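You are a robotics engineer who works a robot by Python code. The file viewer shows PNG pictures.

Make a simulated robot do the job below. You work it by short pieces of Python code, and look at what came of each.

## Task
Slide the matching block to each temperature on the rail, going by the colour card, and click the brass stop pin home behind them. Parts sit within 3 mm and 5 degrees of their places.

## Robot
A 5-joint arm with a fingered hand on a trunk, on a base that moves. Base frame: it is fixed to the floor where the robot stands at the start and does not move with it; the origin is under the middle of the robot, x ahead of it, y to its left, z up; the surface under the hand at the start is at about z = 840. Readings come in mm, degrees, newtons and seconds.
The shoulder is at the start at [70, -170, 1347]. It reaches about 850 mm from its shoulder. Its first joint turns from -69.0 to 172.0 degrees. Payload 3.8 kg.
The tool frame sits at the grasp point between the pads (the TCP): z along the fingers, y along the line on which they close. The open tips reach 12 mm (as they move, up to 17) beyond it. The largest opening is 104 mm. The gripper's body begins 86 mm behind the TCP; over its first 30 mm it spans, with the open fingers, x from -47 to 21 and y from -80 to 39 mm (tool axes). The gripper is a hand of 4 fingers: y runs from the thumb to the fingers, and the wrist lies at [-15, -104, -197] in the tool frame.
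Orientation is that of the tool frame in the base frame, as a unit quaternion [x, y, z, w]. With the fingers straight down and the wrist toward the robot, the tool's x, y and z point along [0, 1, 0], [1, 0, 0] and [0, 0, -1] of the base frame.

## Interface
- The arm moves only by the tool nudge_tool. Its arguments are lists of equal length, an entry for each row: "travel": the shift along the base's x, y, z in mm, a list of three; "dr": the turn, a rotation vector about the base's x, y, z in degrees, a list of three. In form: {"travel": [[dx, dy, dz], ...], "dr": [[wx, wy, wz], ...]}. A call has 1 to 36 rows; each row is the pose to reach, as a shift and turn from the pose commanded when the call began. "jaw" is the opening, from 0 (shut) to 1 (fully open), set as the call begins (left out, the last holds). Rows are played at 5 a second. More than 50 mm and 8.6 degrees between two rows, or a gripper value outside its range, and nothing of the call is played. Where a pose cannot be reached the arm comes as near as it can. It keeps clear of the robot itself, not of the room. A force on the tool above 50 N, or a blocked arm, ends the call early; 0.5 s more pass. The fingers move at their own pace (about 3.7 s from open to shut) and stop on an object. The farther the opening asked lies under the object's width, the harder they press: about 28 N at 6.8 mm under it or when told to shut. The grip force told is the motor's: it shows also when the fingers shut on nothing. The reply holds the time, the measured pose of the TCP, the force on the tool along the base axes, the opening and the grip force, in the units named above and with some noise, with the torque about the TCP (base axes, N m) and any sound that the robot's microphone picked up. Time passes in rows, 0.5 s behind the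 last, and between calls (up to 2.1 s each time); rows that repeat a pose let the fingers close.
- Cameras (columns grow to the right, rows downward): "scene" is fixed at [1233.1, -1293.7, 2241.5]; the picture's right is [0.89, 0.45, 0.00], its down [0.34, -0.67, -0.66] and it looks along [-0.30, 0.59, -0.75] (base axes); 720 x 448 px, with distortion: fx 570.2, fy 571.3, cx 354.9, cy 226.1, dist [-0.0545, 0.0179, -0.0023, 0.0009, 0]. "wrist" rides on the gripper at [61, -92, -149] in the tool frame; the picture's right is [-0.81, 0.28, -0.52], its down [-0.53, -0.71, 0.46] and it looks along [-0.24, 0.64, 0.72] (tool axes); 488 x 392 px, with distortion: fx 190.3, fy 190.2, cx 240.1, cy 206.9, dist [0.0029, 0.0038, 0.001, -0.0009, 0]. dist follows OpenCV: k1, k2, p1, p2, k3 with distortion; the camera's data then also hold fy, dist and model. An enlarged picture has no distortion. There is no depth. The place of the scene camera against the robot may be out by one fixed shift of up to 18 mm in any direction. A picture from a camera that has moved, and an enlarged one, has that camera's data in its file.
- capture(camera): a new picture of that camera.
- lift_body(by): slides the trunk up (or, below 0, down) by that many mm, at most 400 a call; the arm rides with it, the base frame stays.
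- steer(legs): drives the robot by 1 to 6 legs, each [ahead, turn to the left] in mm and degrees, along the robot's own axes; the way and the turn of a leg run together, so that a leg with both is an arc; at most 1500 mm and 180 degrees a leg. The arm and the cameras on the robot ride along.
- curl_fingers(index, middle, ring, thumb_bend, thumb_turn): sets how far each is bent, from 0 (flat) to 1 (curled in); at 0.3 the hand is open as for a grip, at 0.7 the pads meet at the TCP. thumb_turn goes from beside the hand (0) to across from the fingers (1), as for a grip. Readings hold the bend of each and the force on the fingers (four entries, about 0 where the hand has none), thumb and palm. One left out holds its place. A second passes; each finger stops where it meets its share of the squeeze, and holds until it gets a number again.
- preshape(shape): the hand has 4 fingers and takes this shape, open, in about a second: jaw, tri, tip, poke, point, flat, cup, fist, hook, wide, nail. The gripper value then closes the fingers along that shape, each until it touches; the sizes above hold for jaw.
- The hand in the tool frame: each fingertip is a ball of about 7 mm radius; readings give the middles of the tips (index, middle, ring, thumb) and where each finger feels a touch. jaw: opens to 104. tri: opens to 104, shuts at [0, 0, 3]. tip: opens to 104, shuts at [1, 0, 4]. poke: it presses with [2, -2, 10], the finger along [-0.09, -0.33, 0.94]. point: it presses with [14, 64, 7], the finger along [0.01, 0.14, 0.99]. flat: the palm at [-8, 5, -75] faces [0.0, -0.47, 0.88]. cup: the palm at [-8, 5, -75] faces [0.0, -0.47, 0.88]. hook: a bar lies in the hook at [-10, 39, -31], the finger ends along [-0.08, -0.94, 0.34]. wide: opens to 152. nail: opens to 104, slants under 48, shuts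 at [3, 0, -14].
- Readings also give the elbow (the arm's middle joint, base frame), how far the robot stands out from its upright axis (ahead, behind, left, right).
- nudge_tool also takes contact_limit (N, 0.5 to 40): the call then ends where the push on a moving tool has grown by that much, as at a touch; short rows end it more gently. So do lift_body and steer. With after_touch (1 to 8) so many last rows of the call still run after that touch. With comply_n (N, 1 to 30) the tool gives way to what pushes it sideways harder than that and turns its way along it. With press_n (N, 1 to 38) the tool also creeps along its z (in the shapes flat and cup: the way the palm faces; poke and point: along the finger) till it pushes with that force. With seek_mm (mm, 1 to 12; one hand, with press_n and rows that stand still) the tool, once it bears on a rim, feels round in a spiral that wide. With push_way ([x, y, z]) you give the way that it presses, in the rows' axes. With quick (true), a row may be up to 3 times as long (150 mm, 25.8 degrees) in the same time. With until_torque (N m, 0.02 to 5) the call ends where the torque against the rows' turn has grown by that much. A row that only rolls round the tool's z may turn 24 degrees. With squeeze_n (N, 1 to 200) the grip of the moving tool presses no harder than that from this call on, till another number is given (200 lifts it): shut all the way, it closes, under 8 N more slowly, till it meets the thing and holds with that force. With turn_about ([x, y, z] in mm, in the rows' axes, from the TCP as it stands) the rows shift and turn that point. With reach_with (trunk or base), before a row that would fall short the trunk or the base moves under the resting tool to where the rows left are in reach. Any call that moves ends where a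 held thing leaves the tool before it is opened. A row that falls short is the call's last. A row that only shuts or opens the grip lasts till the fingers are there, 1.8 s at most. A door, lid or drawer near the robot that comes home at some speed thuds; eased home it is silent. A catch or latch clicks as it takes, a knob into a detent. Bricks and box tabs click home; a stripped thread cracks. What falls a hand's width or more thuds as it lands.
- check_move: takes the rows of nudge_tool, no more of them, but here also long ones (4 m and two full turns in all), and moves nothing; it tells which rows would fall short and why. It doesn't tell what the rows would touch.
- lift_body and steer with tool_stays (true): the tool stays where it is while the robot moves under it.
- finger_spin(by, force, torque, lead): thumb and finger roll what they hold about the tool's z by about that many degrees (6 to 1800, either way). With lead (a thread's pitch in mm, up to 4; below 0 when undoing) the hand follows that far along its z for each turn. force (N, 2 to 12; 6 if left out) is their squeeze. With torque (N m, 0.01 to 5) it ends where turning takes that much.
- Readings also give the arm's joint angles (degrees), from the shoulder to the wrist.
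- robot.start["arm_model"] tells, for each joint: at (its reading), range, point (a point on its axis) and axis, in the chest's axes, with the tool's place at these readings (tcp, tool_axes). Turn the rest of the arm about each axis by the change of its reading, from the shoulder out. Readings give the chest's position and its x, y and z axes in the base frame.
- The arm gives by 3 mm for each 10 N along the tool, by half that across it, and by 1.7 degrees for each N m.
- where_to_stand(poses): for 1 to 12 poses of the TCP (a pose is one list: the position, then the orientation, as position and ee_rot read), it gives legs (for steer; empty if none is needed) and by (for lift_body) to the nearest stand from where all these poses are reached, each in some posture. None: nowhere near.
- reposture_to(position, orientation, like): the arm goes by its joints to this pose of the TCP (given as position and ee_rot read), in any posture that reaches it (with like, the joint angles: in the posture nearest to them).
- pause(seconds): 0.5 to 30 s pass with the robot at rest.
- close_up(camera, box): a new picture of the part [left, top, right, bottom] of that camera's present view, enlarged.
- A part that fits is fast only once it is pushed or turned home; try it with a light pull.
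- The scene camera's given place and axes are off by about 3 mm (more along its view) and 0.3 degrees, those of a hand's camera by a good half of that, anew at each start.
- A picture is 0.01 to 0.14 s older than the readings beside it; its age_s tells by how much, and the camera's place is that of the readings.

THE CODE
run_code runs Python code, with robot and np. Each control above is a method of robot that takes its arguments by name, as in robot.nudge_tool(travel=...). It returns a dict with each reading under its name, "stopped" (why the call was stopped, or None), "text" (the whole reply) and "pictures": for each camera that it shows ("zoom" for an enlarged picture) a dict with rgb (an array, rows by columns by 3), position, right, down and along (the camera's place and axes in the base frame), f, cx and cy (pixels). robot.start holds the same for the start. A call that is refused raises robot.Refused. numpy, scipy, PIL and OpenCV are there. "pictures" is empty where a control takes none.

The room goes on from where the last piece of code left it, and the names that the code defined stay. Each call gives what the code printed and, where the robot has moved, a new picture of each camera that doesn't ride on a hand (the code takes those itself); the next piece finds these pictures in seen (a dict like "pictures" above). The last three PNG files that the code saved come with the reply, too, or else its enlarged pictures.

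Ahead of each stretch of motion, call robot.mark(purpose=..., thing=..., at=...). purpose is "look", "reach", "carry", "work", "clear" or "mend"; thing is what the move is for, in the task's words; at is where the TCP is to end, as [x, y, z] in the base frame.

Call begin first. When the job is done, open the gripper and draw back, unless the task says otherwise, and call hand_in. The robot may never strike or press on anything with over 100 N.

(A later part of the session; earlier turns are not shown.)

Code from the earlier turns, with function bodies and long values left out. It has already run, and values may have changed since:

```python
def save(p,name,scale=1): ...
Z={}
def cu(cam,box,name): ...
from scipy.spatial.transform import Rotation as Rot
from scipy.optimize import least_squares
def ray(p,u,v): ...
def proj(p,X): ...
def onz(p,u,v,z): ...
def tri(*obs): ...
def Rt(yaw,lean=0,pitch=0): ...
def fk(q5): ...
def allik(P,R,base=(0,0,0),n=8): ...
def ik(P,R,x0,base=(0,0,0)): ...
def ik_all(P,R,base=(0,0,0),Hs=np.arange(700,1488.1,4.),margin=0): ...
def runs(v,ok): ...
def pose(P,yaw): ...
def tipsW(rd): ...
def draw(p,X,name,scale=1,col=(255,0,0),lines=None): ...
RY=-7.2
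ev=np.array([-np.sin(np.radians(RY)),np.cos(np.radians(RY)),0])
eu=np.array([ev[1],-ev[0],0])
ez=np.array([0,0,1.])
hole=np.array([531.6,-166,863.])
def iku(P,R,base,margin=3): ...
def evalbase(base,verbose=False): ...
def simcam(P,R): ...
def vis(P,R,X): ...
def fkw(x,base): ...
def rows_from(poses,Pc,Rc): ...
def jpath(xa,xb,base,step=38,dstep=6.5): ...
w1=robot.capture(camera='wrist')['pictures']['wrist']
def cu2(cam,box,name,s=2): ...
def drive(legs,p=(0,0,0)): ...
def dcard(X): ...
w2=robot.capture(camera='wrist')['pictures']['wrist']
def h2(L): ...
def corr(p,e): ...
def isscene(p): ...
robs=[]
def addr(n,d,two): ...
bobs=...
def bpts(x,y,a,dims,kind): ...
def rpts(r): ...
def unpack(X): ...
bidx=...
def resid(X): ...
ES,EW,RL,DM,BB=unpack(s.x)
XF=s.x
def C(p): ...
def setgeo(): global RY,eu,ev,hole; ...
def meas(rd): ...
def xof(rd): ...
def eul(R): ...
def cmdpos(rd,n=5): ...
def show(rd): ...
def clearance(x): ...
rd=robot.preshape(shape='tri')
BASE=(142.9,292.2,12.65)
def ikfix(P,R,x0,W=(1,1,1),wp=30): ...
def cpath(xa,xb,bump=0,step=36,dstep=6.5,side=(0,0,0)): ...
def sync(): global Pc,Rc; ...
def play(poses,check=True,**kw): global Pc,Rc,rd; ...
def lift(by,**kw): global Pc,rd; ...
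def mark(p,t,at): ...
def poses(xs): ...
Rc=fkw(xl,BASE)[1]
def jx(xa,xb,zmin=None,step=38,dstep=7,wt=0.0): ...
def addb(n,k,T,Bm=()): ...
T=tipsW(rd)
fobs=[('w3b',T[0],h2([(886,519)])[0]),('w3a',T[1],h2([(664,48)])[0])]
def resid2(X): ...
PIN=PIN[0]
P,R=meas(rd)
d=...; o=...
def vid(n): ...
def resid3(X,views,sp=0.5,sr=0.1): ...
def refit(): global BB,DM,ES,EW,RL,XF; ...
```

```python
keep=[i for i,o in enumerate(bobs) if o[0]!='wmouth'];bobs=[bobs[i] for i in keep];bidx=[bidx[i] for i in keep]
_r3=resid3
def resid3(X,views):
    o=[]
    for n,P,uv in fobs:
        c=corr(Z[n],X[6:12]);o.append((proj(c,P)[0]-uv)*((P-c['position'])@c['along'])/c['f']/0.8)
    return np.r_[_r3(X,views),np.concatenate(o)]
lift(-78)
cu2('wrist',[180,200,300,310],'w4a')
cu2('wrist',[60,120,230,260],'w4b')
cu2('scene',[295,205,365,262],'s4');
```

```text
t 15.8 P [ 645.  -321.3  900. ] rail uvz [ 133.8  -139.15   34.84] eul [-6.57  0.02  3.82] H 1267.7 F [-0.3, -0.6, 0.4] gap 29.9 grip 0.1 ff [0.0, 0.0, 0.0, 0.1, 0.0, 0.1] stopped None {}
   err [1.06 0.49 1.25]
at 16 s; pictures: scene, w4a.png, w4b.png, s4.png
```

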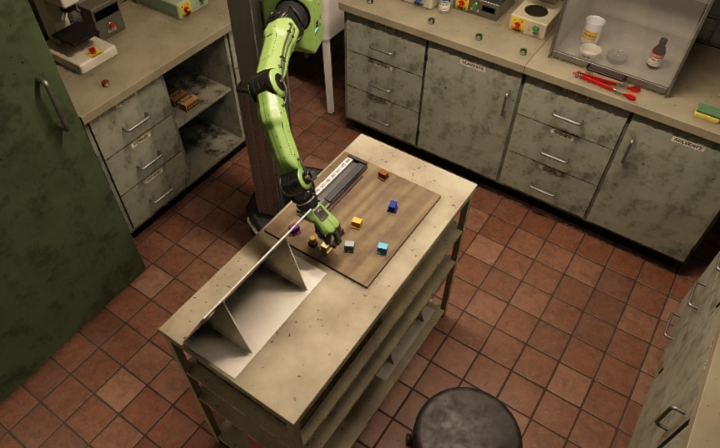

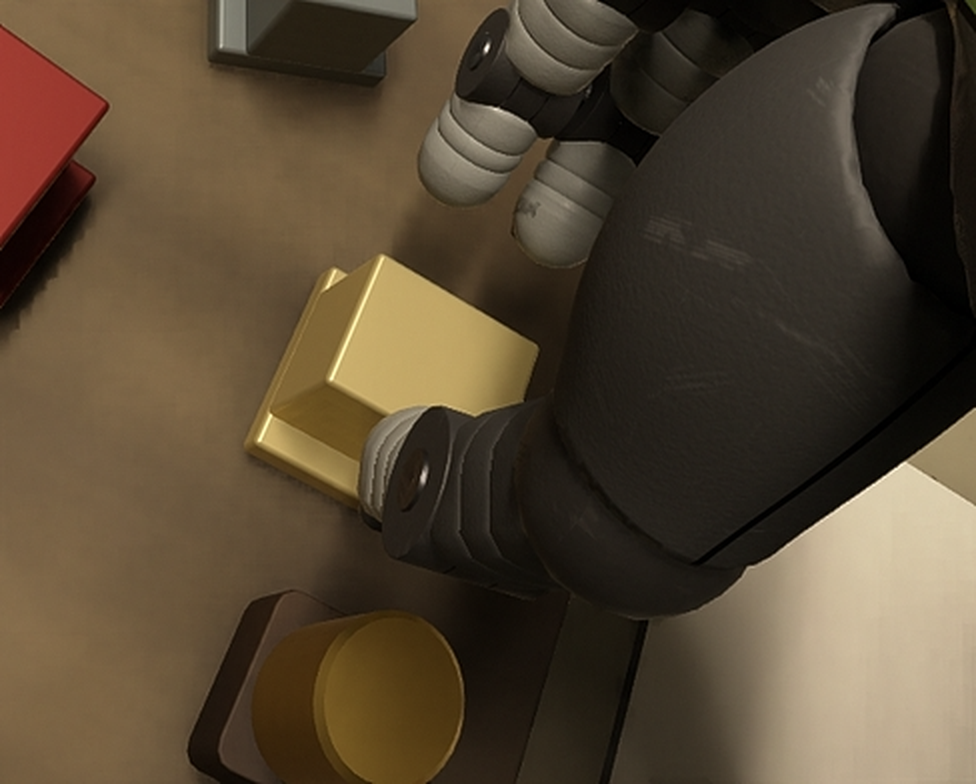

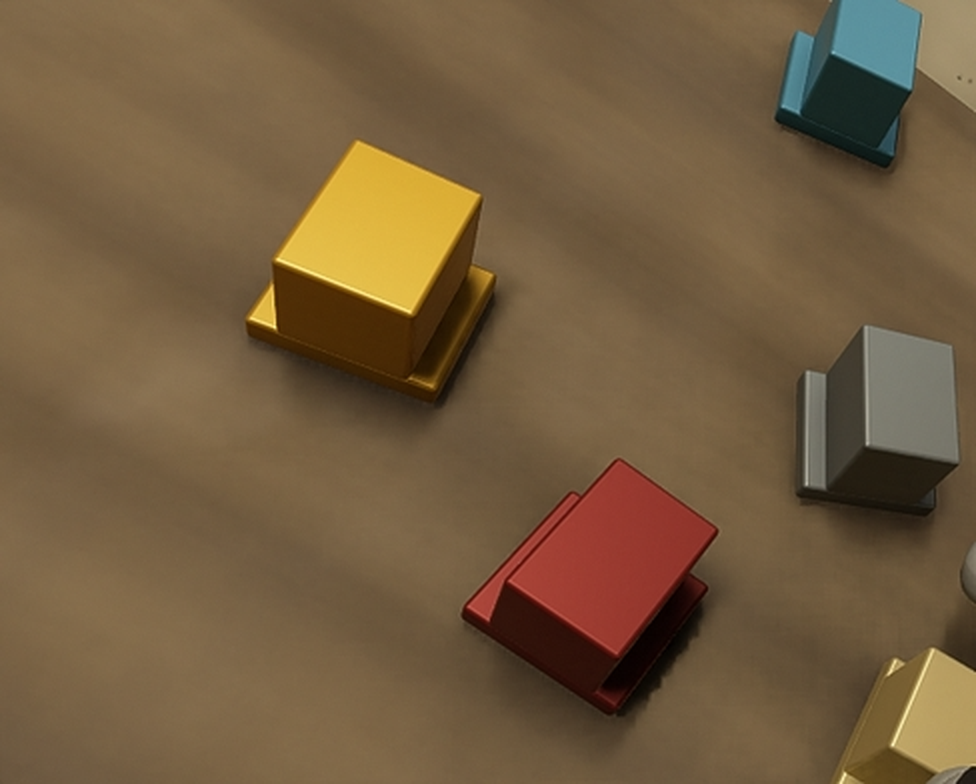

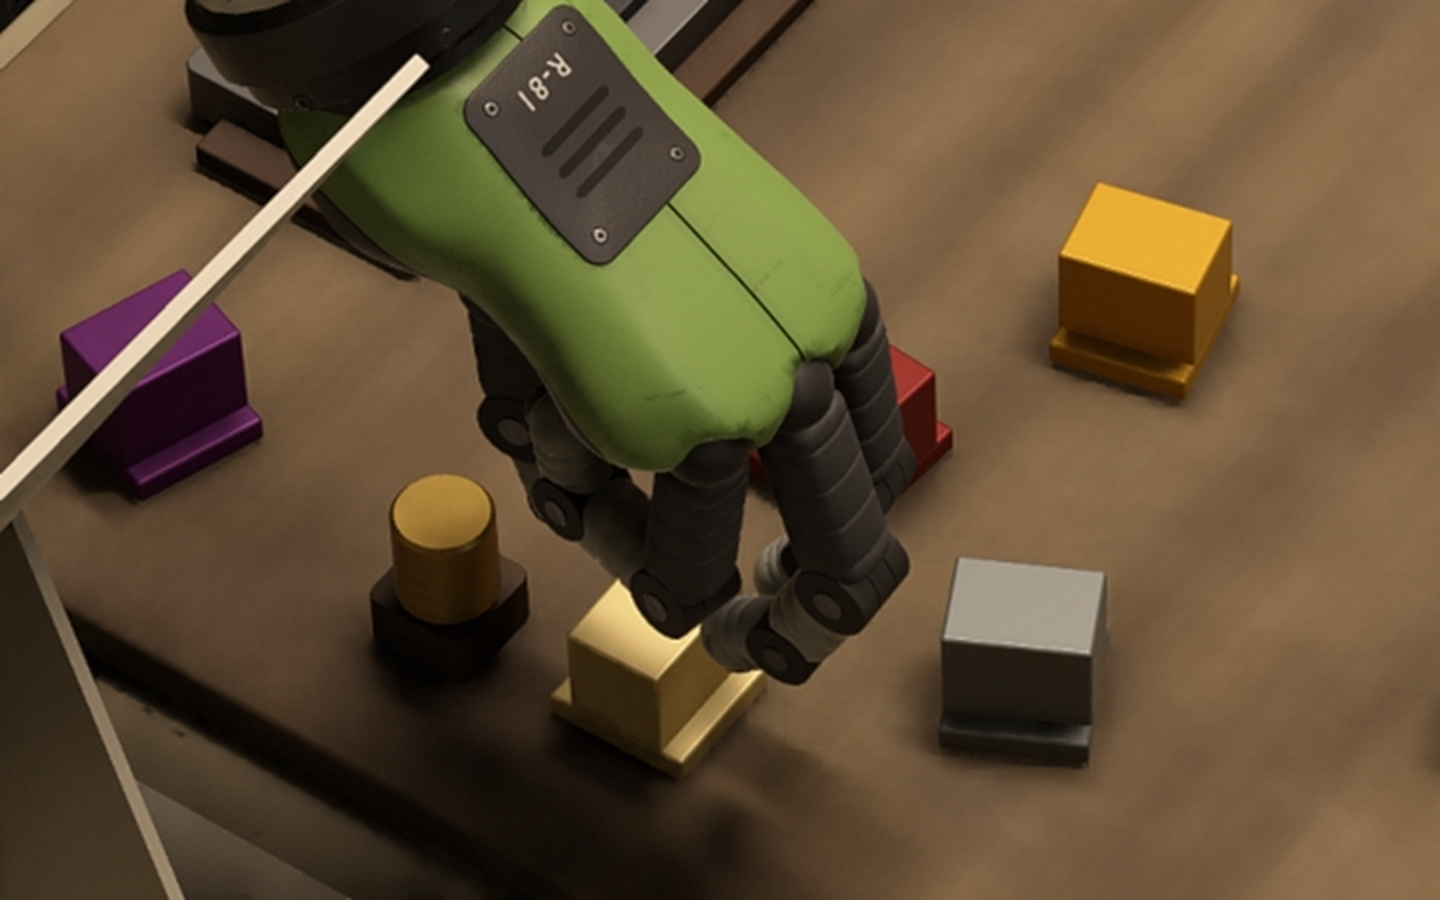

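```python
print(rd['text']);print(cmdpos(rd),meas(rd)[0]+cmdpos(rd),Pc,Z['w4a']['position'],Z['w4a']['age_s'])
addb('w4a','straw',[(381,252),(539,348),(326,380)],[(245,449)])
addb('w4b','gold',[(357,139),(483,196),(414,316),(272,260)],[(246,333),(434,403)])
addb('w4b','grey',[(865,324),(953,343),(959,463),(864,446)],[(796,497),(933,515)])
addb('w4b','red',[(618,457),(719,529),(616,658),(507,583)],[(461,617),(613,717)])
T=tipsW(rd);fobs+=[('w4a',T[0],h2([(464,160)])[0]),('w4a',T[1],h2([(558,222)])[0])]
refit()
PIN=tri((C(Z['blocks']),260.5,228),(C(Z['w1p']),*h2([(484,248)])[0]),(C(Z['w3a']),*h2([(264.5,587)])[0]),(C(Z['w4a']),*h2([(393,704)])[0]));print('pin',PIN);PIN=PIN[0]
P,R=meas(rd);print('block in tool',R.T@(np.r_[BB['straw'][:2],P[2]]-P),'pin',R.T@(np.r_[PIN[:2],P[2]]-P))
```

```text
time: 15.8
position: [645.0, -321.3, 900.0]
ee_rot: [0.746, 0.665, -0.022, -0.025]
force: [-0.3, -0.6, 0.4]
torque: [-0.01, 0.01, -0.05]
finger_gap: 29.9
gripper_force: 0.1
shape: tri
bend: [0.57, 0.58, 0.95, 0.58, 1.0]
finger forces: [0.0, 0.0, 0.0, 0.1, 0.0, 0.1]
fingertips: [[9.2, 23.4, 4.6], [-8.4, 23.4, 3.9], [-25.3, -7.0, -54.4], [-0.4, -22.7, 3.0]]
joint angles: [-60.1, 99.3, 0.0, 53.6, 0.0, 25.8, 115.8]
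elbow: [383.8, -166.1, 1269.1]
trunk travel left (down, up): [-721.0, 219.0]
robot x, y, heading: [144.4, 294.8, 12.7]
stands out: [413.0, 272.0, 309.0, 765.0]
chest position: [142.7, 292.4, 1267.7]
chest axes: [[0.9757, 0.2193, 0.0002], [-0.2193, 0.9757, 0.0], [-0.0002, 0.0, 1.0]]
[-1.13 -0.69 -1.16] [ 643.87 -321.99  898.84] [ 643.94 -321.79  898.75] [ 572.9 -252.  1054.4] 0.045
straw direct [ 650.63 -322.79  878.04] fit [ 645.8  -325.6    -5.93]
gold direct [ 688.27 -197.25  878.04] fit [ 687.45 -195.31  -84.4 ]
grey direct [ 710.23 -293.75  878.04] fit [ 709.36 -291.98  -70.4 ]
red direct [ 650.44 -255.6   878.04] fit [ 649.77 -253.89   76.78]
rms mm 0.2922594913189922 max 1.6018601399229495
[-2.98 -3.51 10.67  0.03  0.12 -0.1 ] [-1.14 -0.22  0.61 -0.23 -0.23  0.18]
[ 530.41 -165.62  864.35   -7.41   11.11   10.28   12.3    37.56  -67.38   22.05   29.89    4.49   16.75  222.1   234.28   18.64   37.51]
[ 21.29  29.37 877.61  31.6  850.76]
{'straw': array([ 645.82, -325.81,   -6.07]), 'gold': array([ 687.48, -195.4 ,  -84.52]), 'red': array([ 649.64, -254.06,   77.72]), 'grey': array([ 709.41, -292.2 ,  -70.4 ]), 'purple': array([ 521.44, -308.91,  -26.23]), 'brown': array([668.59,  45.44,  77.62]), 'blue': array([760.45, -77.97,   8.43]), 'cyan': array([ 805.2 , -253.38,  -78.48])}
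[3.44 2.88 3.24 0.07 0.1  0.07 0.42 0.46 1.82 0.07 0.08 0.08 0.96 0.77 1.68 0.08] [1.   0.82 0.28]
[(np.float64(320.6), np.float64(-182.3), np.float64(1177.5)), (np.float64(344.6), np.float64(-305.4), np.float64(1137.7)), (np.float64(545.1), np.float64(68.7), np.float64(1138.5)), (np.float64(571.7), np.float64(-250.9), np.float64(1132.6)), (np.float64(572.9), np.float64(-252.0), np.float64(1054.4))] [[ 0.2  -0.15  0.14 -0.11  0.1   0.07]
 [ 0.43 -0.58 -0.48  0.03  0.03  0.05]
 [-0.04  0.03 -0.11  0.01 -0.03 -0.02]
 [-0.15  0.45  0.88 -0.01 -0.05 -0.01]
 [-0.6  -0.15 -0.35  0.03 -0.16 -0.  ]]
[(('blocks', 'gold', (640, 114), 't'), np.float64(4.6)), (('blocks', 'red', (510, 161), 't'), np.float64(-3.7)), (('w3a', 'straw', (159.25, 219.25), 'b'), np.float64(-3.7))]
pin (array([ 599.54, -327.99,  884.7 ]), array([-0.28, -0.25, -0.05]))
block in tool [-4.39  1.32 -0.09] pin [-11.85 -44.3    2.95]
at 16 s; pictures: scene
```

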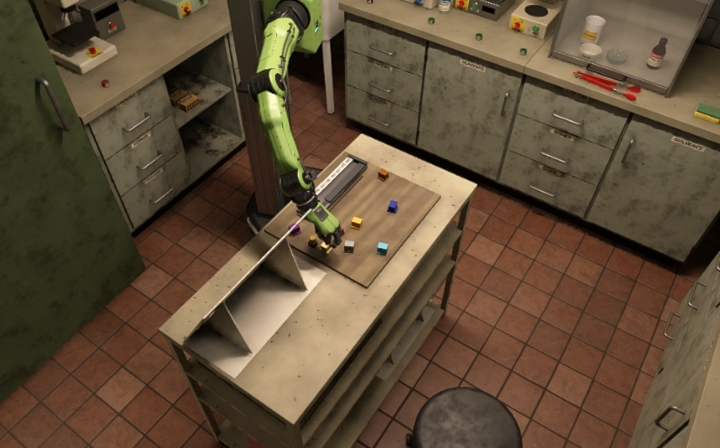

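```python
vs=[-52,-20,10,30,50,70,90,120,150,180,207]
for g,a,pt in[(0,0,4),(0,0,0),(0,5,0),(0,10,0),(0,15,0),(0,20,0),(0,-5,0),(0,10,-4),(1,-12,0),(1,-15,0),(1,-20,0),(1,-15,4),(1,-15,-4)]:
    o=[iku(hole+ev*v+ez*25,Rt(RY+90*g,a,pt),BASE,1) for v in vs]
    print(g,a,pt,[None if x is None else int(x[5]) for x in o],None if o[0] is None else o[0].round())
for H in (1423,1418,1413):
    x=iku(hole+ev*-50+ez*25,Rt(RY,0,4),BASE);x[5]=H;out=[]
    for v in vs[:8]:
        x=ikfix(hole+ev*v+ez*25,Rt(RY,0,4),x);out.append(Rot.from_matrix(Rt(RY,0,4).T@fkw(x,BASE)[1]).as_rotvec(degrees=True).round(1).tolist())
    print(H,out)
```

```text
0 0 4 [1396, 1395, 1390, 1384, 1377, 1368, 1358, 1340, 1321, 1304, 1293] [ -56.   78.   83.   -4.   95. 1396.]
0 0 0 [1410, 1410, 1405, 1399, 1391, 1381, 1368, 1344, 1316, 1289, 1271] [ -50.   70.   81.   -4.   86. 1411.]
0 5 0 [1406, 1408, 1405, 1402, 1396, 1388, 1377, 1357, 1331, 1302, 1276] [ -51.   71.   78.    4.   90. 1406.]
0 10 0 [1400, 1404, 1404, 1402, 1397, 1391, 1383, 1366, 1344, 1316, 1288] [ -51.   71.   74.   11.   93. 1400.]
0 15 0 [1391, 1398, 1400, 1399, 1397, 1392, 1386, 1372, 1353, 1329, 1302] [ -50.   71.   71.   19.   96. 1392.]
0 20 0 [1381, 1390, 1394, 1395, 1394, 1391, 1386, 1375, 1359, 1338, 1314] [ -50.   71.   67.   26.   99. 1382.]
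0 -5 0 [1413, 1410, 1402, 1395, 1384, 1371, 1355, 1328, 1302, 1284, None] [ -50.   69.   84.  -11.   82. 1413.]
0 10 -4 [1415, 1421, 1422, 1421, 1418, 1413, 1405, 1389, 1364, 1330, 1291] [ -46.   65.   71.   12.   86. 1416.]
1 -12 0 [1316, 1331, 1340, 1343, 1345, 1346, 1345, 1340, 1332, 1320, 1306] [ -64.   92.   62.   59.   25. 1317.]
1 -15 0 [1322, 1336, 1344, 1348, 1350, 1350, 1348, 1343, 1335, 1322, 1308] [ -63.   90.   62.   57.   22. 1323.]
1 -20 0 [1331, 1344, 1352, 1355, 1356, 1356, 1354, 1348, 1339, 1326, 1310] [ -60.   86.   64.   55.   17. 1332.]
1 -15 4 [1337, 1348, 1355, 1357, 1358, 1357, 1355, 1348, 1338, 1325, 1309] [ -64.   90.   66.   50.   22. 1337.]
1 -15 -4 [1306, 1322, 1332, 1337, 1340, 1341, 1340, 1337, 1330, 1319, 1305] [ -61.   89.   59.   64.   22. 1306.]
1423 [[-6.2, -1.1, 0.8], [-6.1, -0.7, 0.6], [-6.6, -0.5, 0.6], [-7.1, -0.6, 0.7], [-7.6, -0.7, 0.9], [-8.0, -1.1, 1.1], [-8.3, -1.6, 1.5], [-8.1, -2.6, 2.2]]
1418 [[-5.4, -0.8, 0.6], [-5.4, -0.4, 0.4], [-6.0, -0.3, 0.4], [-6.6, -0.3, 0.5], [-7.2, -0.4, 0.6], [-7.8, -0.8, 0.9], [-8.2, -1.3, 1.3], [-8.3, -2.4, 2.0]]
1413 [[-4.4, -0.6, 0.5], [-4.6, -0.2, 0.3], [-5.3, -0.0, 0.2], [-6.0, -0.0, 0.3], [-6.8, -0.1, 0.4], [-7.6, -0.5, 0.7], [-8.1, -1.0, 1.1], [-8.3, -2.1, 1.9]]
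at 16 s; pictures: none, as the robot has not moved
```

```python
CAL=[]
def wcap(name=None):
    p=robot.capture(camera='wrist')['pictures']['wrist']
    if name: save(p,name+'.png',2)
    P,R=meas(rd);CAL.append(R.T@(p['position']-P));return p
wcap()
lift(-23.3,contact_limit=4);wcap()
if not rd['stopped']:
    play([(Pc,Rc)]*2,check=False,jaw=0.0,squeeze_n=14);print(rd['text']);wcap()
print(np.array(CAL))
cu2('wrist',[180,200,300,310],'w5a')
cu2('scene',[295,205,365,262],'s5');
```

```text
t 17.8 P [ 643.8 -321.8  875.1] rail uvz [ 132.59 -140.25   10.75] eul [-6.64 -0.23  3.88] H 1248.2 F [0.1, 0.3, -0.9] gap 29.9 grip 0.0 ff [0.0, 0.0, 0.0, 0.0, 0.0, 0.0] stopped None {}
   err [-0.14 -0.01 -0.35]
t 19.3 P [ 643.9 -321.7  874.7] rail uvz [ 132.68 -140.14   10.35] eul [-6.57 -0.05  3.73] H 1248.2 F [0.7, 0.8, 0.3] gap 19.0 grip 13.9 ff [6.3, 6.6, 0.0, 0.0, 12.5, 0.0] stopped None {'mean force': [-0.05, 0.24, 0.11], 'touch': [[9.9, 10.9, 4.5], [-8.5, 10.8, 4.1], None, [0.1, -11.2, 1.7]]}
   err [-0.04  0.09 -0.75] [-0.08 -0.26  0.23]
time: 19.3
position: [643.9, -321.7, 874.7]
ee_rot: [0.746, 0.665, -0.022, -0.024]
force: [0.7, 0.8, 0.3]
mean force: [-0.05, 0.24, 0.11]
torque: [-0.01, 0.0, -0.05]
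finger_gap: 19.0
gripper_force: 13.9
shape: tri
bend: [0.64, 0.64, 0.99, 0.63, 1.0]
finger forces: [6.3, 6.6, 0.0, 0.0, 12.5, 0.0]
fingertips: [[8.5, 15.9, 3.8], [-8.7, 15.9, 4.2], [-25.1, -7.3, -62.1], [-0.6, -15.5, 2.8]]
touch: [[9.9, 10.9, 4.5], [-8.5, 10.8, 4.1], -, [0.1, -11.2, 1.7]]
joint angles: [-60.0, 99.1, 0.0, 54.1, 0.0, 25.3, 115.5]
elbow: [385.2, -172.7, 1248.1]
joints allow a turn about the tool's z of: [0.0, 0.0]
trunk travel left (down, up): [-698.0, 242.0]
robot x, y, heading: [144.4, 294.8, 12.7]
stands out: [408.0, 272.0, 309.0, 764.0]
chest position: [144.1, 293.3, 1248.2]
chest axes: [[0.9756, 0.2193, -0.0001], [-0.2193, 0.9756, 0.0004], [0.0002, -0.0003, 1.0]]
[[  60.66  -89.66 -148.74]
 [  61.99  -89.18 -149.35]
 [  62.45  -88.8  -149.49]]
at 19 s; pictures: scene, w5a.png, s5.png
```

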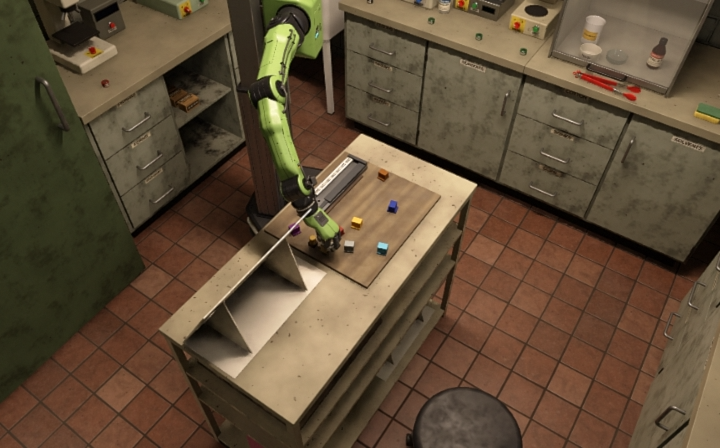

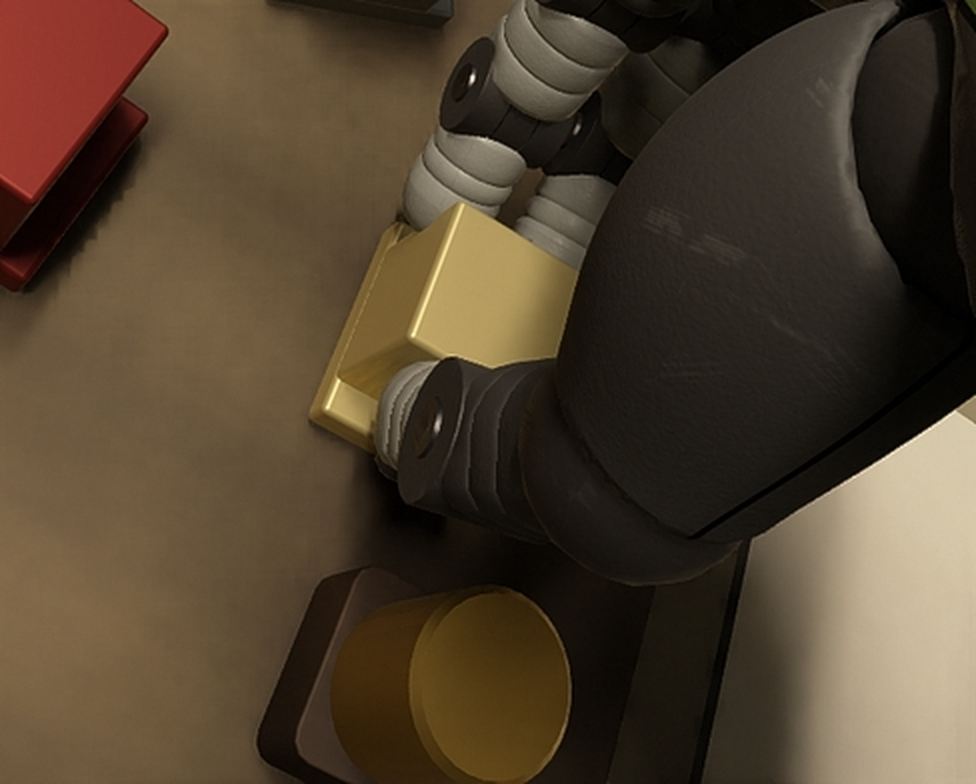

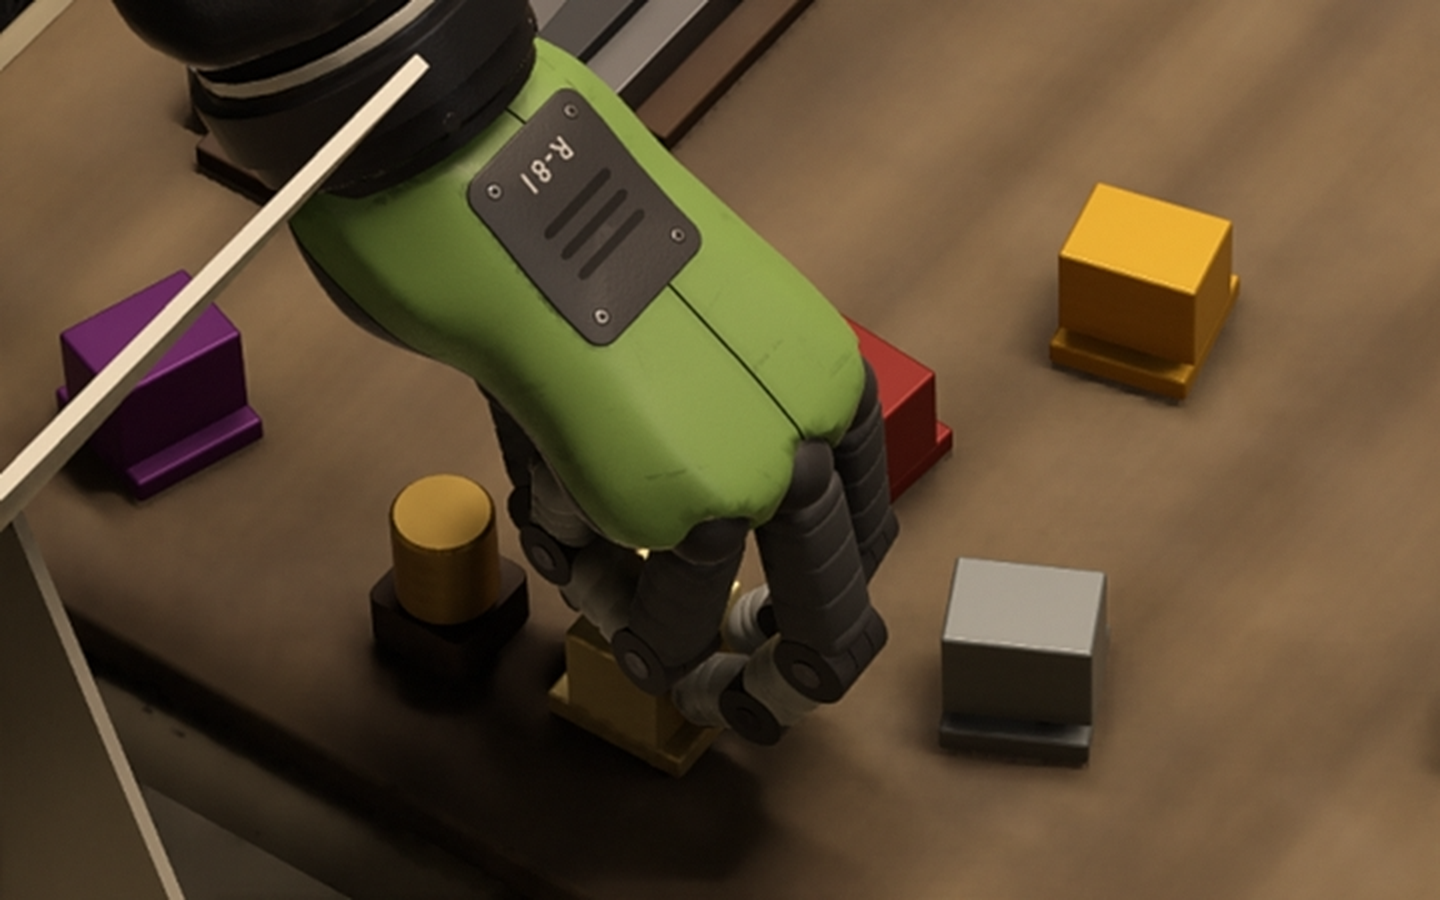

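```python
Rl=Rot.from_quat([0.923,0.331,0.185,-0.068]).as_matrix();print(Rl.T@(w1['position']-[401.4,-375.4,978.1]))
Rl=Rot.from_quat([0.881,0.431,0.176,-0.087]).as_matrix();print(Rl.T@(w2['position']-[616.9,13.7,978.5]))
def Hnow(): return 1488.4-rd['trunk travel left (down, up)'][1]
def xnow():
    x=xof(rd);x[5]=Hnow();x,e=ik(Pc,Rc,x,BASE);return x
def exact(P,R):
    x,e=ik(P,R,iku(P,R,BASE,1),BASE);assert e<.3;return x
def railP(u,v,z): return hole+eu*u+ev*v+ez*z
print(xnow(),Hnow())
Rp=Rt(RY,0,4);Pp=railP(-0.8,-52+3.7,24.6)
xp=exact(Pp,Rp);xp[5]-=4;xp=ikfix(Pp,Rp,xp);print(xp,eul(fkw(xp,BASE)[1]))
xa=xnow();by=xp[5]+22-xa[5]
print(by,[round(clearance(xa+np.r_[0,0,0,0,0,t])) for t in np.linspace(0,by,8)])
xa[5]+=by;xs_=jx(xa,xp,zmin=900);print([round(clearance(x)) for x in xs_],[p[0].round().tolist() for p in poses(xs_)])
mark('carry','pale straw block',Pp)
lift(by);play(poses(xs_));print(rd['text']);wcap('w6');print(CAL[-1])
cu2('wrist',[150,190,300,320],'w6a')
cu2('scene',[275,175,345,235],'s6');
```

```text
[  62.19  -90.63 -146.68]
[  60.96  -90.7  -147.78]
[ -60.26   99.31   53.9    25.53  115.98 1246.1 ] 1246.4
[ -58.41   80.5    84.05   -4.31   97.66 1392.4 ] [-7.32  0.15  5.59]
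168.30172556317348 [16, 17, 17, 20, 25, 26, 25, 26]
[33, 45, 57, 73, 91, 108, 117] [[633.0, -314.0, 1027.0], [617.0, -301.0, 1005.0], [597.0, -283.0, 980.0], [575.0, -264.0, 956.0], [554.0, -244.0, 936.0], [536.0, -226.0, 920.0], [523.0, -213.0, 911.0]]
t 21.8 P [ 643.1 -321.4 1043.2] rail uvz [ 131.85 -139.94  178.85] eul [-6.73 -0.07  3.89] H 1414.9 F [-0.4, 0.8, -2.0] gap 18.8 grip 13.5 ff [6.2, 6.5, 0.0, 0.1, 12.6, 0.1] stopped None {'touch': [[9.5, 11.4, 3.5], [-9.5, 10.3, 4.2], None, [-0.3, -11.5, 1.6]]}
   err [-0.84  0.39 -0.55]
t 23.7 P [ 524.3 -213.2  911.4] rail uvz [  0.08 -47.97  47.05] eul [-7.33  0.46  5.55] H 1414.3 F [0.0, 0.7, -1.1] gap 18.8 grip 14.2 ff [6.2, 6.6, 0.1, 0.0, 12.7, 0.1] stopped None {'touch': [[8.2, 10.6, 3.8], [-8.4, 10.8, 4.5], None, [-0.2, -10.6, 2.2]]}
   err [0.92 0.21 0.45] [ 0.3  -0.08 -0.01]
time: 23.7
position: [524.3, -213.2, 911.4]
ee_rot: [0.75, 0.66, -0.029, -0.039]
force: [0.0, 0.7, -1.1]
torque: [0.01, -0.03, 0.02]
finger_gap: 18.8
gripper_force: 14.2
shape: tri
bend: [0.64, 0.64, 1.0, 0.63, 1.0]
finger forces: [6.2, 6.6, 0.1, 0.0, 12.7, 0.1]
fingertips: [[9.1, 14.9, 3.6], [-9.2, 15.4, 2.5], [-25.3, -5.1, -65.8], [-0.6, -15.5, 2.8]]
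touch: [[8.2, 10.6, 3.8], [-8.4, 10.8, 4.5], -, [-0.2, -10.6, 2.2]]
joint angles: [-58.3, 80.4, 0.0, 83.8, 0.0, -3.8, 97.7]
elbow: [291.3, -191.2, 1358.6]
joints allow a turn about the tool's z of: [10.0, 0.0]
trunk travel left (down, up): [-866.0, 74.0]
robot x, y, heading: [144.4, 294.8, 12.7]
stands out: [315.0, 272.0, 309.0, 634.0]
chest position: [142.4, 291.5, 1414.3]
chest axes: [[0.9756, 0.2193, 0.0001], [-0.2193, 0.9756, 0.0005], [0.0, -0.0005, 1.0]]
[  61.55  -90.76 -148.03]
at 24 s; pictures: scene, w6.png, w6a.png, s6.png
```

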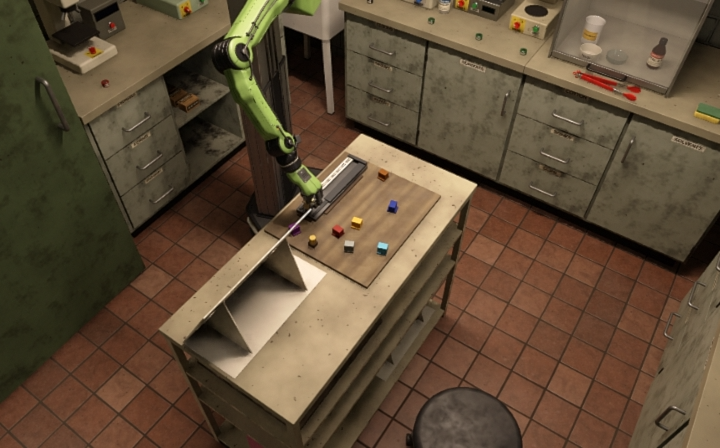

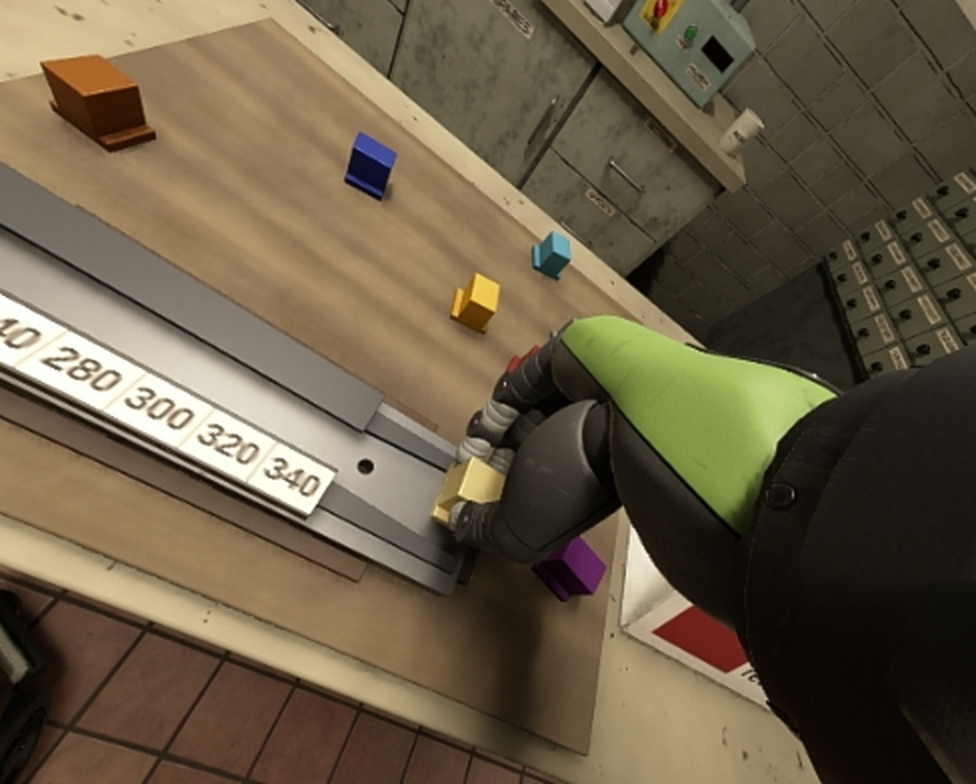

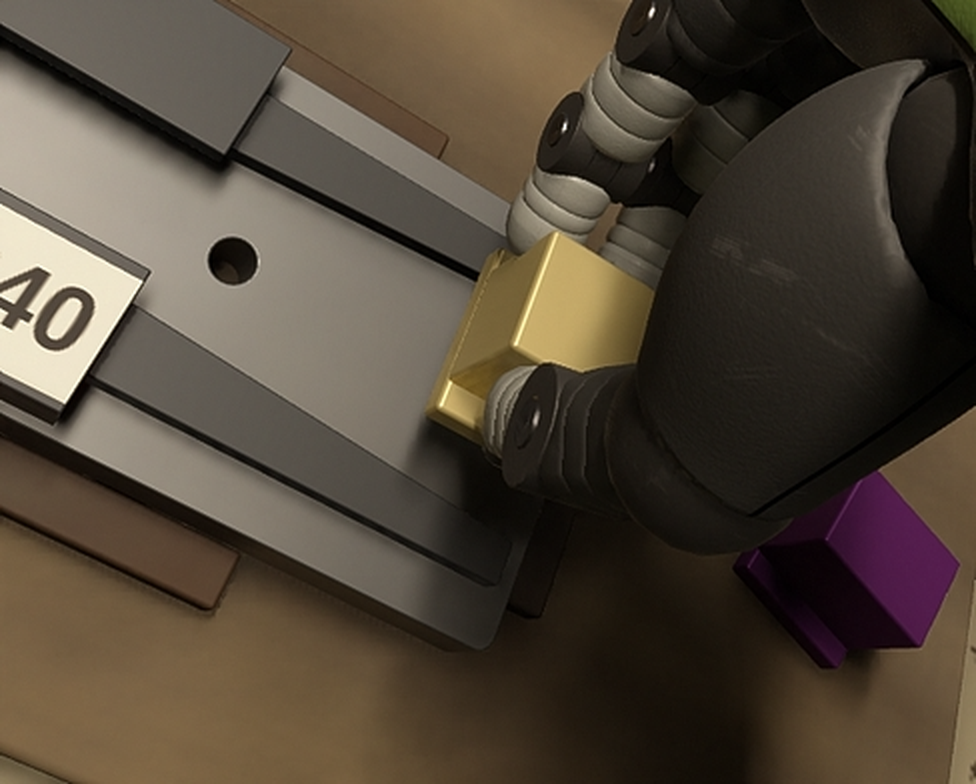

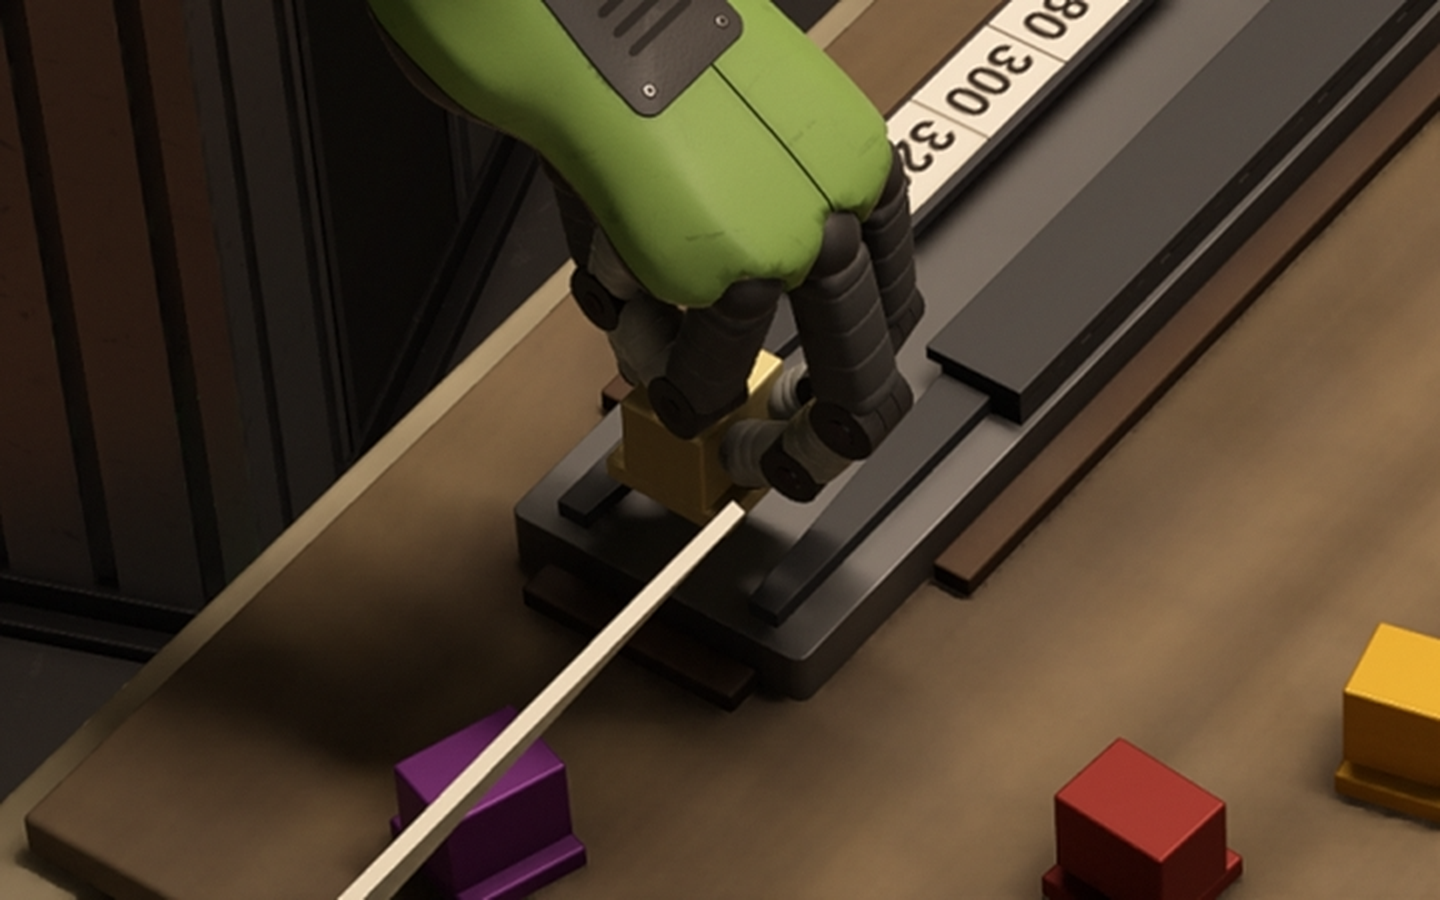

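```python
def uvz(P): d=np.array(P)-hole;return np.stack([d@eu,d@ev,d@ez],-1)
print('hole direct',uvz(onz(C(Z['w6a']),*h2([(233,260)])[0],hole[2])))
addr('w6a',dict(hole=(233,260),lfo=(292,49),lfi=(224,158),lni=(151,270),tn=(134,304),tf=(232,149)),1)
addb('w6a','purple',[(960,566),(921,647),(823,543)],[(734,570),(832,670)])
refit()
def fitblock(obs,P0,R0_,sr=3.):
    def res(x):
        R=Rot.from_rotvec(x[3:],degrees=True).as_matrix()@R0_;o=[]
        for n,X,uv in obs:
            c=C(Z[n]);Pw=x[:3]+R@np.array(X);o.append((proj(c,Pw)[0]-h2([uv])[0])*((Pw-c['position'])@c['along'])/c['f']/(0.5 if isscene(c) else .3))
        return np.r_[np.concatenate(o),x[3:]/sr,(x[:3]-P0)/[5,5,2]]
    s=least_squares(res,np.r_[P0,0,0,0]);x=s.x
    print('block bottom uvz',uvz(x[:3]),'rot uvz',np.array([x[3:]@eu,x[3:]@ev,x[5]]),'res',np.abs(s.fun).max().round(1));return x
Rr=np.c_[eu,ev,ez]
fitblock([('w6a',(10.7,14.7,27.3),(556,231)),('w6a',(-10.7,14.7,27.3),(510,345)),('w6a',(-15.7,14.7,.3),(425,414)),('s6',(10.7,14.7,27.3),(781,360)),('s6',(-10.7,-14.7,27.3),(621,403)),('s6',(-15.7,-14.7,.3),(609,472))],railP(0,-52,22),Rr);print(uvz(Pc))
```

```text
hole direct [-0.05  0.39  0.  ]
purple direct [ 515.46 -311.14  877.61] fit [ 521.44 -308.91  -26.23]
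rms mm 0.301440572200832 max 1.6123107839769812
[-4.12 -3.81 10.43  0.02  0.15 -0.1 ] [-1.04 -0.16  0.68 -0.22 -0.26  0.2 ]
[ 530.44 -165.48  864.25   -7.42   11.06   10.28   12.14   37.58  -67.46   22.06   29.89    4.52   16.64  222.1   234.28   18.68   37.51]
[ 21.29  29.41 877.56  31.56 850.85]
{'straw': array([ 645.77, -325.75,   -6.07]), 'gold': array([ 687.46, -195.33,  -84.51]), 'red': array([ 649.61, -254.01,   77.72]), 'grey': array([ 709.37, -292.14,  -70.43]), 'purple': array([ 521.36, -308.88,  -26.  ]), 'brown': array([668.65,  45.59,  77.61]), 'blue': array([760.47, -77.85,   8.44]), 'cyan': array([ 805.17, -253.3 ,  -78.49])}
[3.36 2.85 3.23 0.07 0.1  0.07 0.41 0.46 1.82 0.07 0.08 0.08 0.95 0.75 1.66 0.08] [1.   0.81 0.28]
[(np.float64(320.6), np.float64(-182.3), np.float64(1177.5)), (np.float64(344.6), np.float64(-305.4), np.float64(1137.7)), (np.float64(456.6), np.float64(-143.7), np.float64(1068.0)), (np.float64(545.1), np.float64(68.7), np.float64(1138.5)), (np.float64(571.7), np.float64(-250.9), np.float64(1132.6)), (np.float64(572.9), np.float64(-252.0), np.float64(1054.4))] [[ 0.16 -0.17  0.17 -0.11  0.1   0.06]
 [ 0.43 -0.57 -0.48  0.02  0.04  0.04]
 [ 0.17 -0.01  0.08  0.02 -0.01  0.01]
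 [-0.1   0.04 -0.14  0.   -0.04 -0.01]
 [-0.17  0.48  0.84 -0.01 -0.05 -0.01]
 [-0.66 -0.13 -0.38  0.03 -0.16  0.  ]]
[(('blocks', 'gold', (640, 114), 't'), np.float64(4.6)), (('blocks', 'red', (510, 161), 't'), np.float64(-3.6)), (('w6a', 'purple', (415.75, 334.75), 'b'), np.float64(-4.2))]
block bottom uvz [  0.49 -52.17  21.14] rot uvz [1.24 2.28 0.28] res 0.9
[ -0.81 -48.44  46.69]
at 24 s; pictures: none, as the robot has not moved
```

```python
lift(-21.8,contact_limit=6)
cu2('wrist',[150,190,300,320],'w7a')
cu2('scene',[275,175,345,235],'s7');
def slide(v0,v1,u,z,R,step=9,W=(1,1,1),n=None):
    n=n or int(np.ceil(abs(v1-v0)/step));x=xnow();out=[]
    for v in np.linspace(v0,v1,n+1)[1:]:
        x=ikfix(railP(u,v,z),R,x,W);out.append(x)
    return out
xs_=slide(uvz(Pc)[1],59,-1.2,uvz(Pc)[2],Rp);print([eul(p[1]).round(1).tolist() for p in poses(xs_)])
```

```text
t 25.6 P [ 525.8 -213.8  889.4] rail uvz [  1.64 -48.52  25.15] eul [-7.32  0.3   5.54] H 1392.3 F [0.0, -0.4, 0.5] gap 18.8 grip 13.5 ff [6.4, 7.0, 0.0, 0.1, 13.2, 0.0] stopped None {'touch': [[7.9, 10.8, 4.6], [-8.8, 11.6, 3.4], None, [-1.1, -11.2, 1.9]]}
   err [ 2.42 -0.39  0.25]
[[-7.4, 0.1, 5.7], [-7.4, -0.1, 5.6], [-7.5, -0.1, 5.3], [-7.5, -0.1, 4.9], [-7.4, -0.1, 4.3], [-7.4, 0.1, 3.7], [-7.3, 0.2, 3.0], [-7.3, 0.4, 2.3], [-7.2, 0.6, 1.6], [-7.2, 0.7, 0.9], [-7.1, 0.8, 0.1], [-7.1, 0.8, -0.6]]
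at 26 s; pictures: scene, w7a.png, s7.png
```

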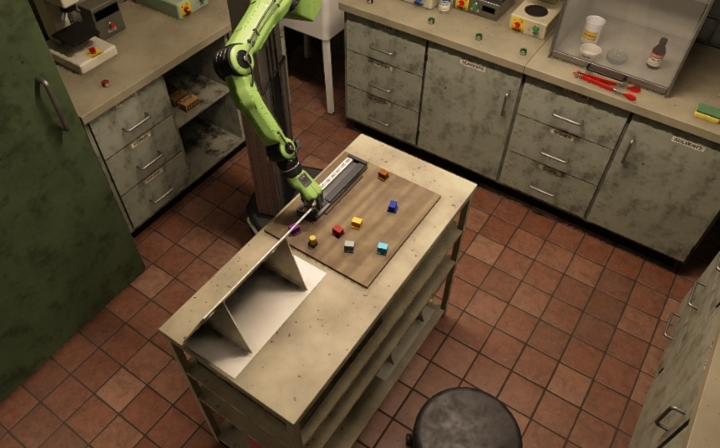

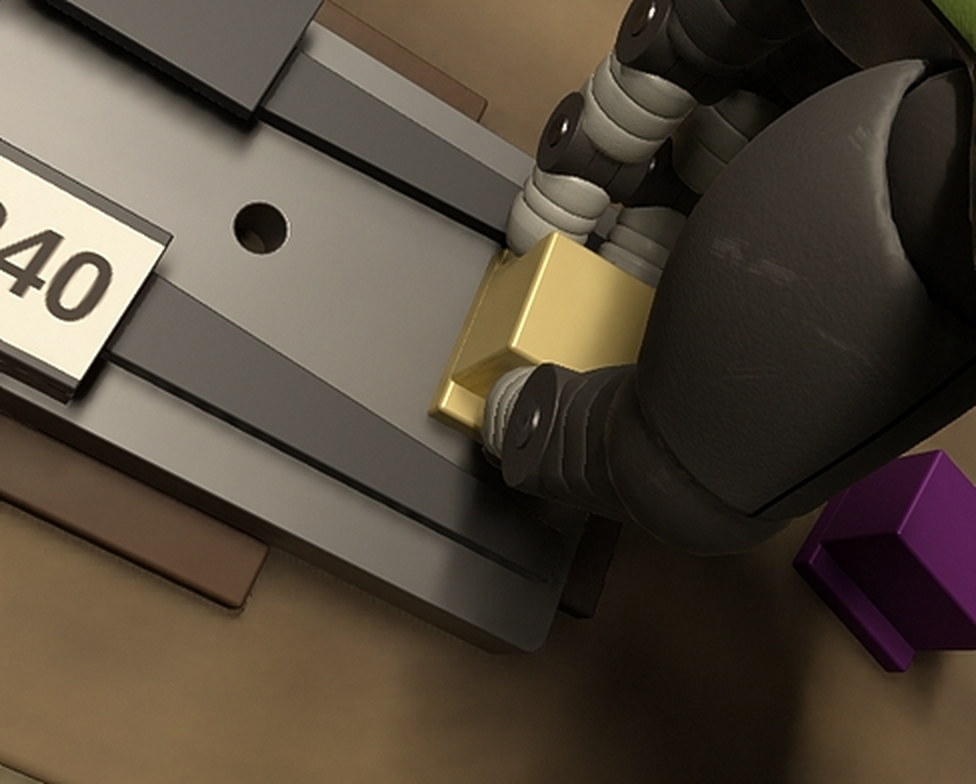

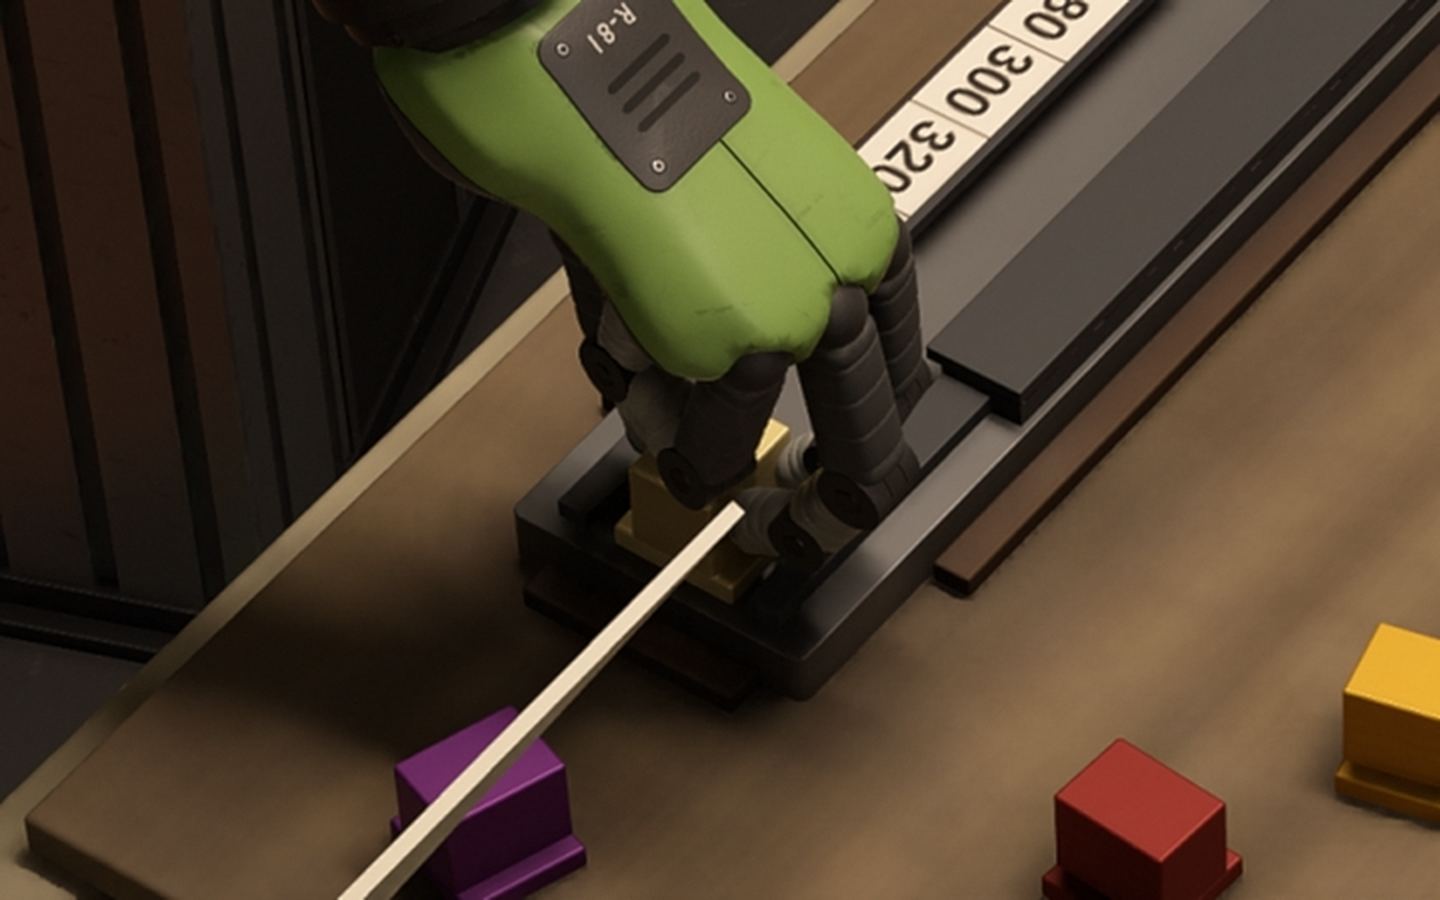

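```python
def slide(v1,u,z,R,step=5,W=(1,1,1),x=None,v0=None,dz=18):
    v0=uvz(Pc)[1] if v0 is None else v0
    n=min(36,int(np.ceil(abs(v1-v0)/step)));x=xnow() if x is None else x;out=[];off=R.T@(-ez*dz)
    for v in np.linspace(v0,v1,n+1)[1:]:
        for it in range(2):
            Rx=fkw(x,BASE)[1];x=ikfix(railP(u,v,z-dz)-Rx@off,R,x,W)
        out.append(x)
    return out
xs_=slide(57,-1.4,24.8,Rt(RY,0,3.7),W=(1.3,.7,1));print([(eul(p[1]).round(1).tolist(),uvz(p[0]).round(1).tolist()) for p in poses(xs_)[::3]])
mark('work','pale straw block',poses(xs_)[-1][0])
play(poses(xs_),contact_limit=9);print(rd['torque'])
cu2('wrist',[150,190,300,320],'w8a')
cu2('scene',[290,160,360,220],'s8');
```

```text
[([-7.3, 0.5, 5.5], [-0.8, -43.8, 24.8]), ([-7.5, -0.4, 5.4], [-0.9, -29.2, 24.8]), ([-7.5, -0.6, 4.8], [-1.1, -14.7, 24.8]), ([-7.5, -0.3, 4.0], [-1.3, -0.4, 24.8]), ([-7.4, 0.4, 3.2], [-1.6, 13.7, 24.8]), ([-7.2, 1.2, 2.2], [-1.9, 27.9, 24.8]), ([-7.2, 1.9, 1.2], [-2.2, 42.0, 24.8]), ([-7.1, 2.4, 0.1], [-2.5, 56.2, 24.8])]
t 30.3 P [ 536.2 -109.3  889.8] rail uvz [-1.54 56.45 25.55] eul [-7.23  2.42  0.31] H 1392.3 F [-0.1, -1.4, 0.8] gap 18.3 grip 13.9 ff [6.2, 6.5, 0.0, 0.0, 12.3, 0.0] stopped None {'touch': [[8.7, 10.3, 3.9], [-8.2, 10.1, 3.1], None, [1.5, -12.5, 2.9]]}
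   err [1.   0.09 0.79] [ 0.03  0.17 -0.1 ]
[0.0, 0.04, 0.0]
at 30 s; pictures: scene, w8a.png, s8.png
```

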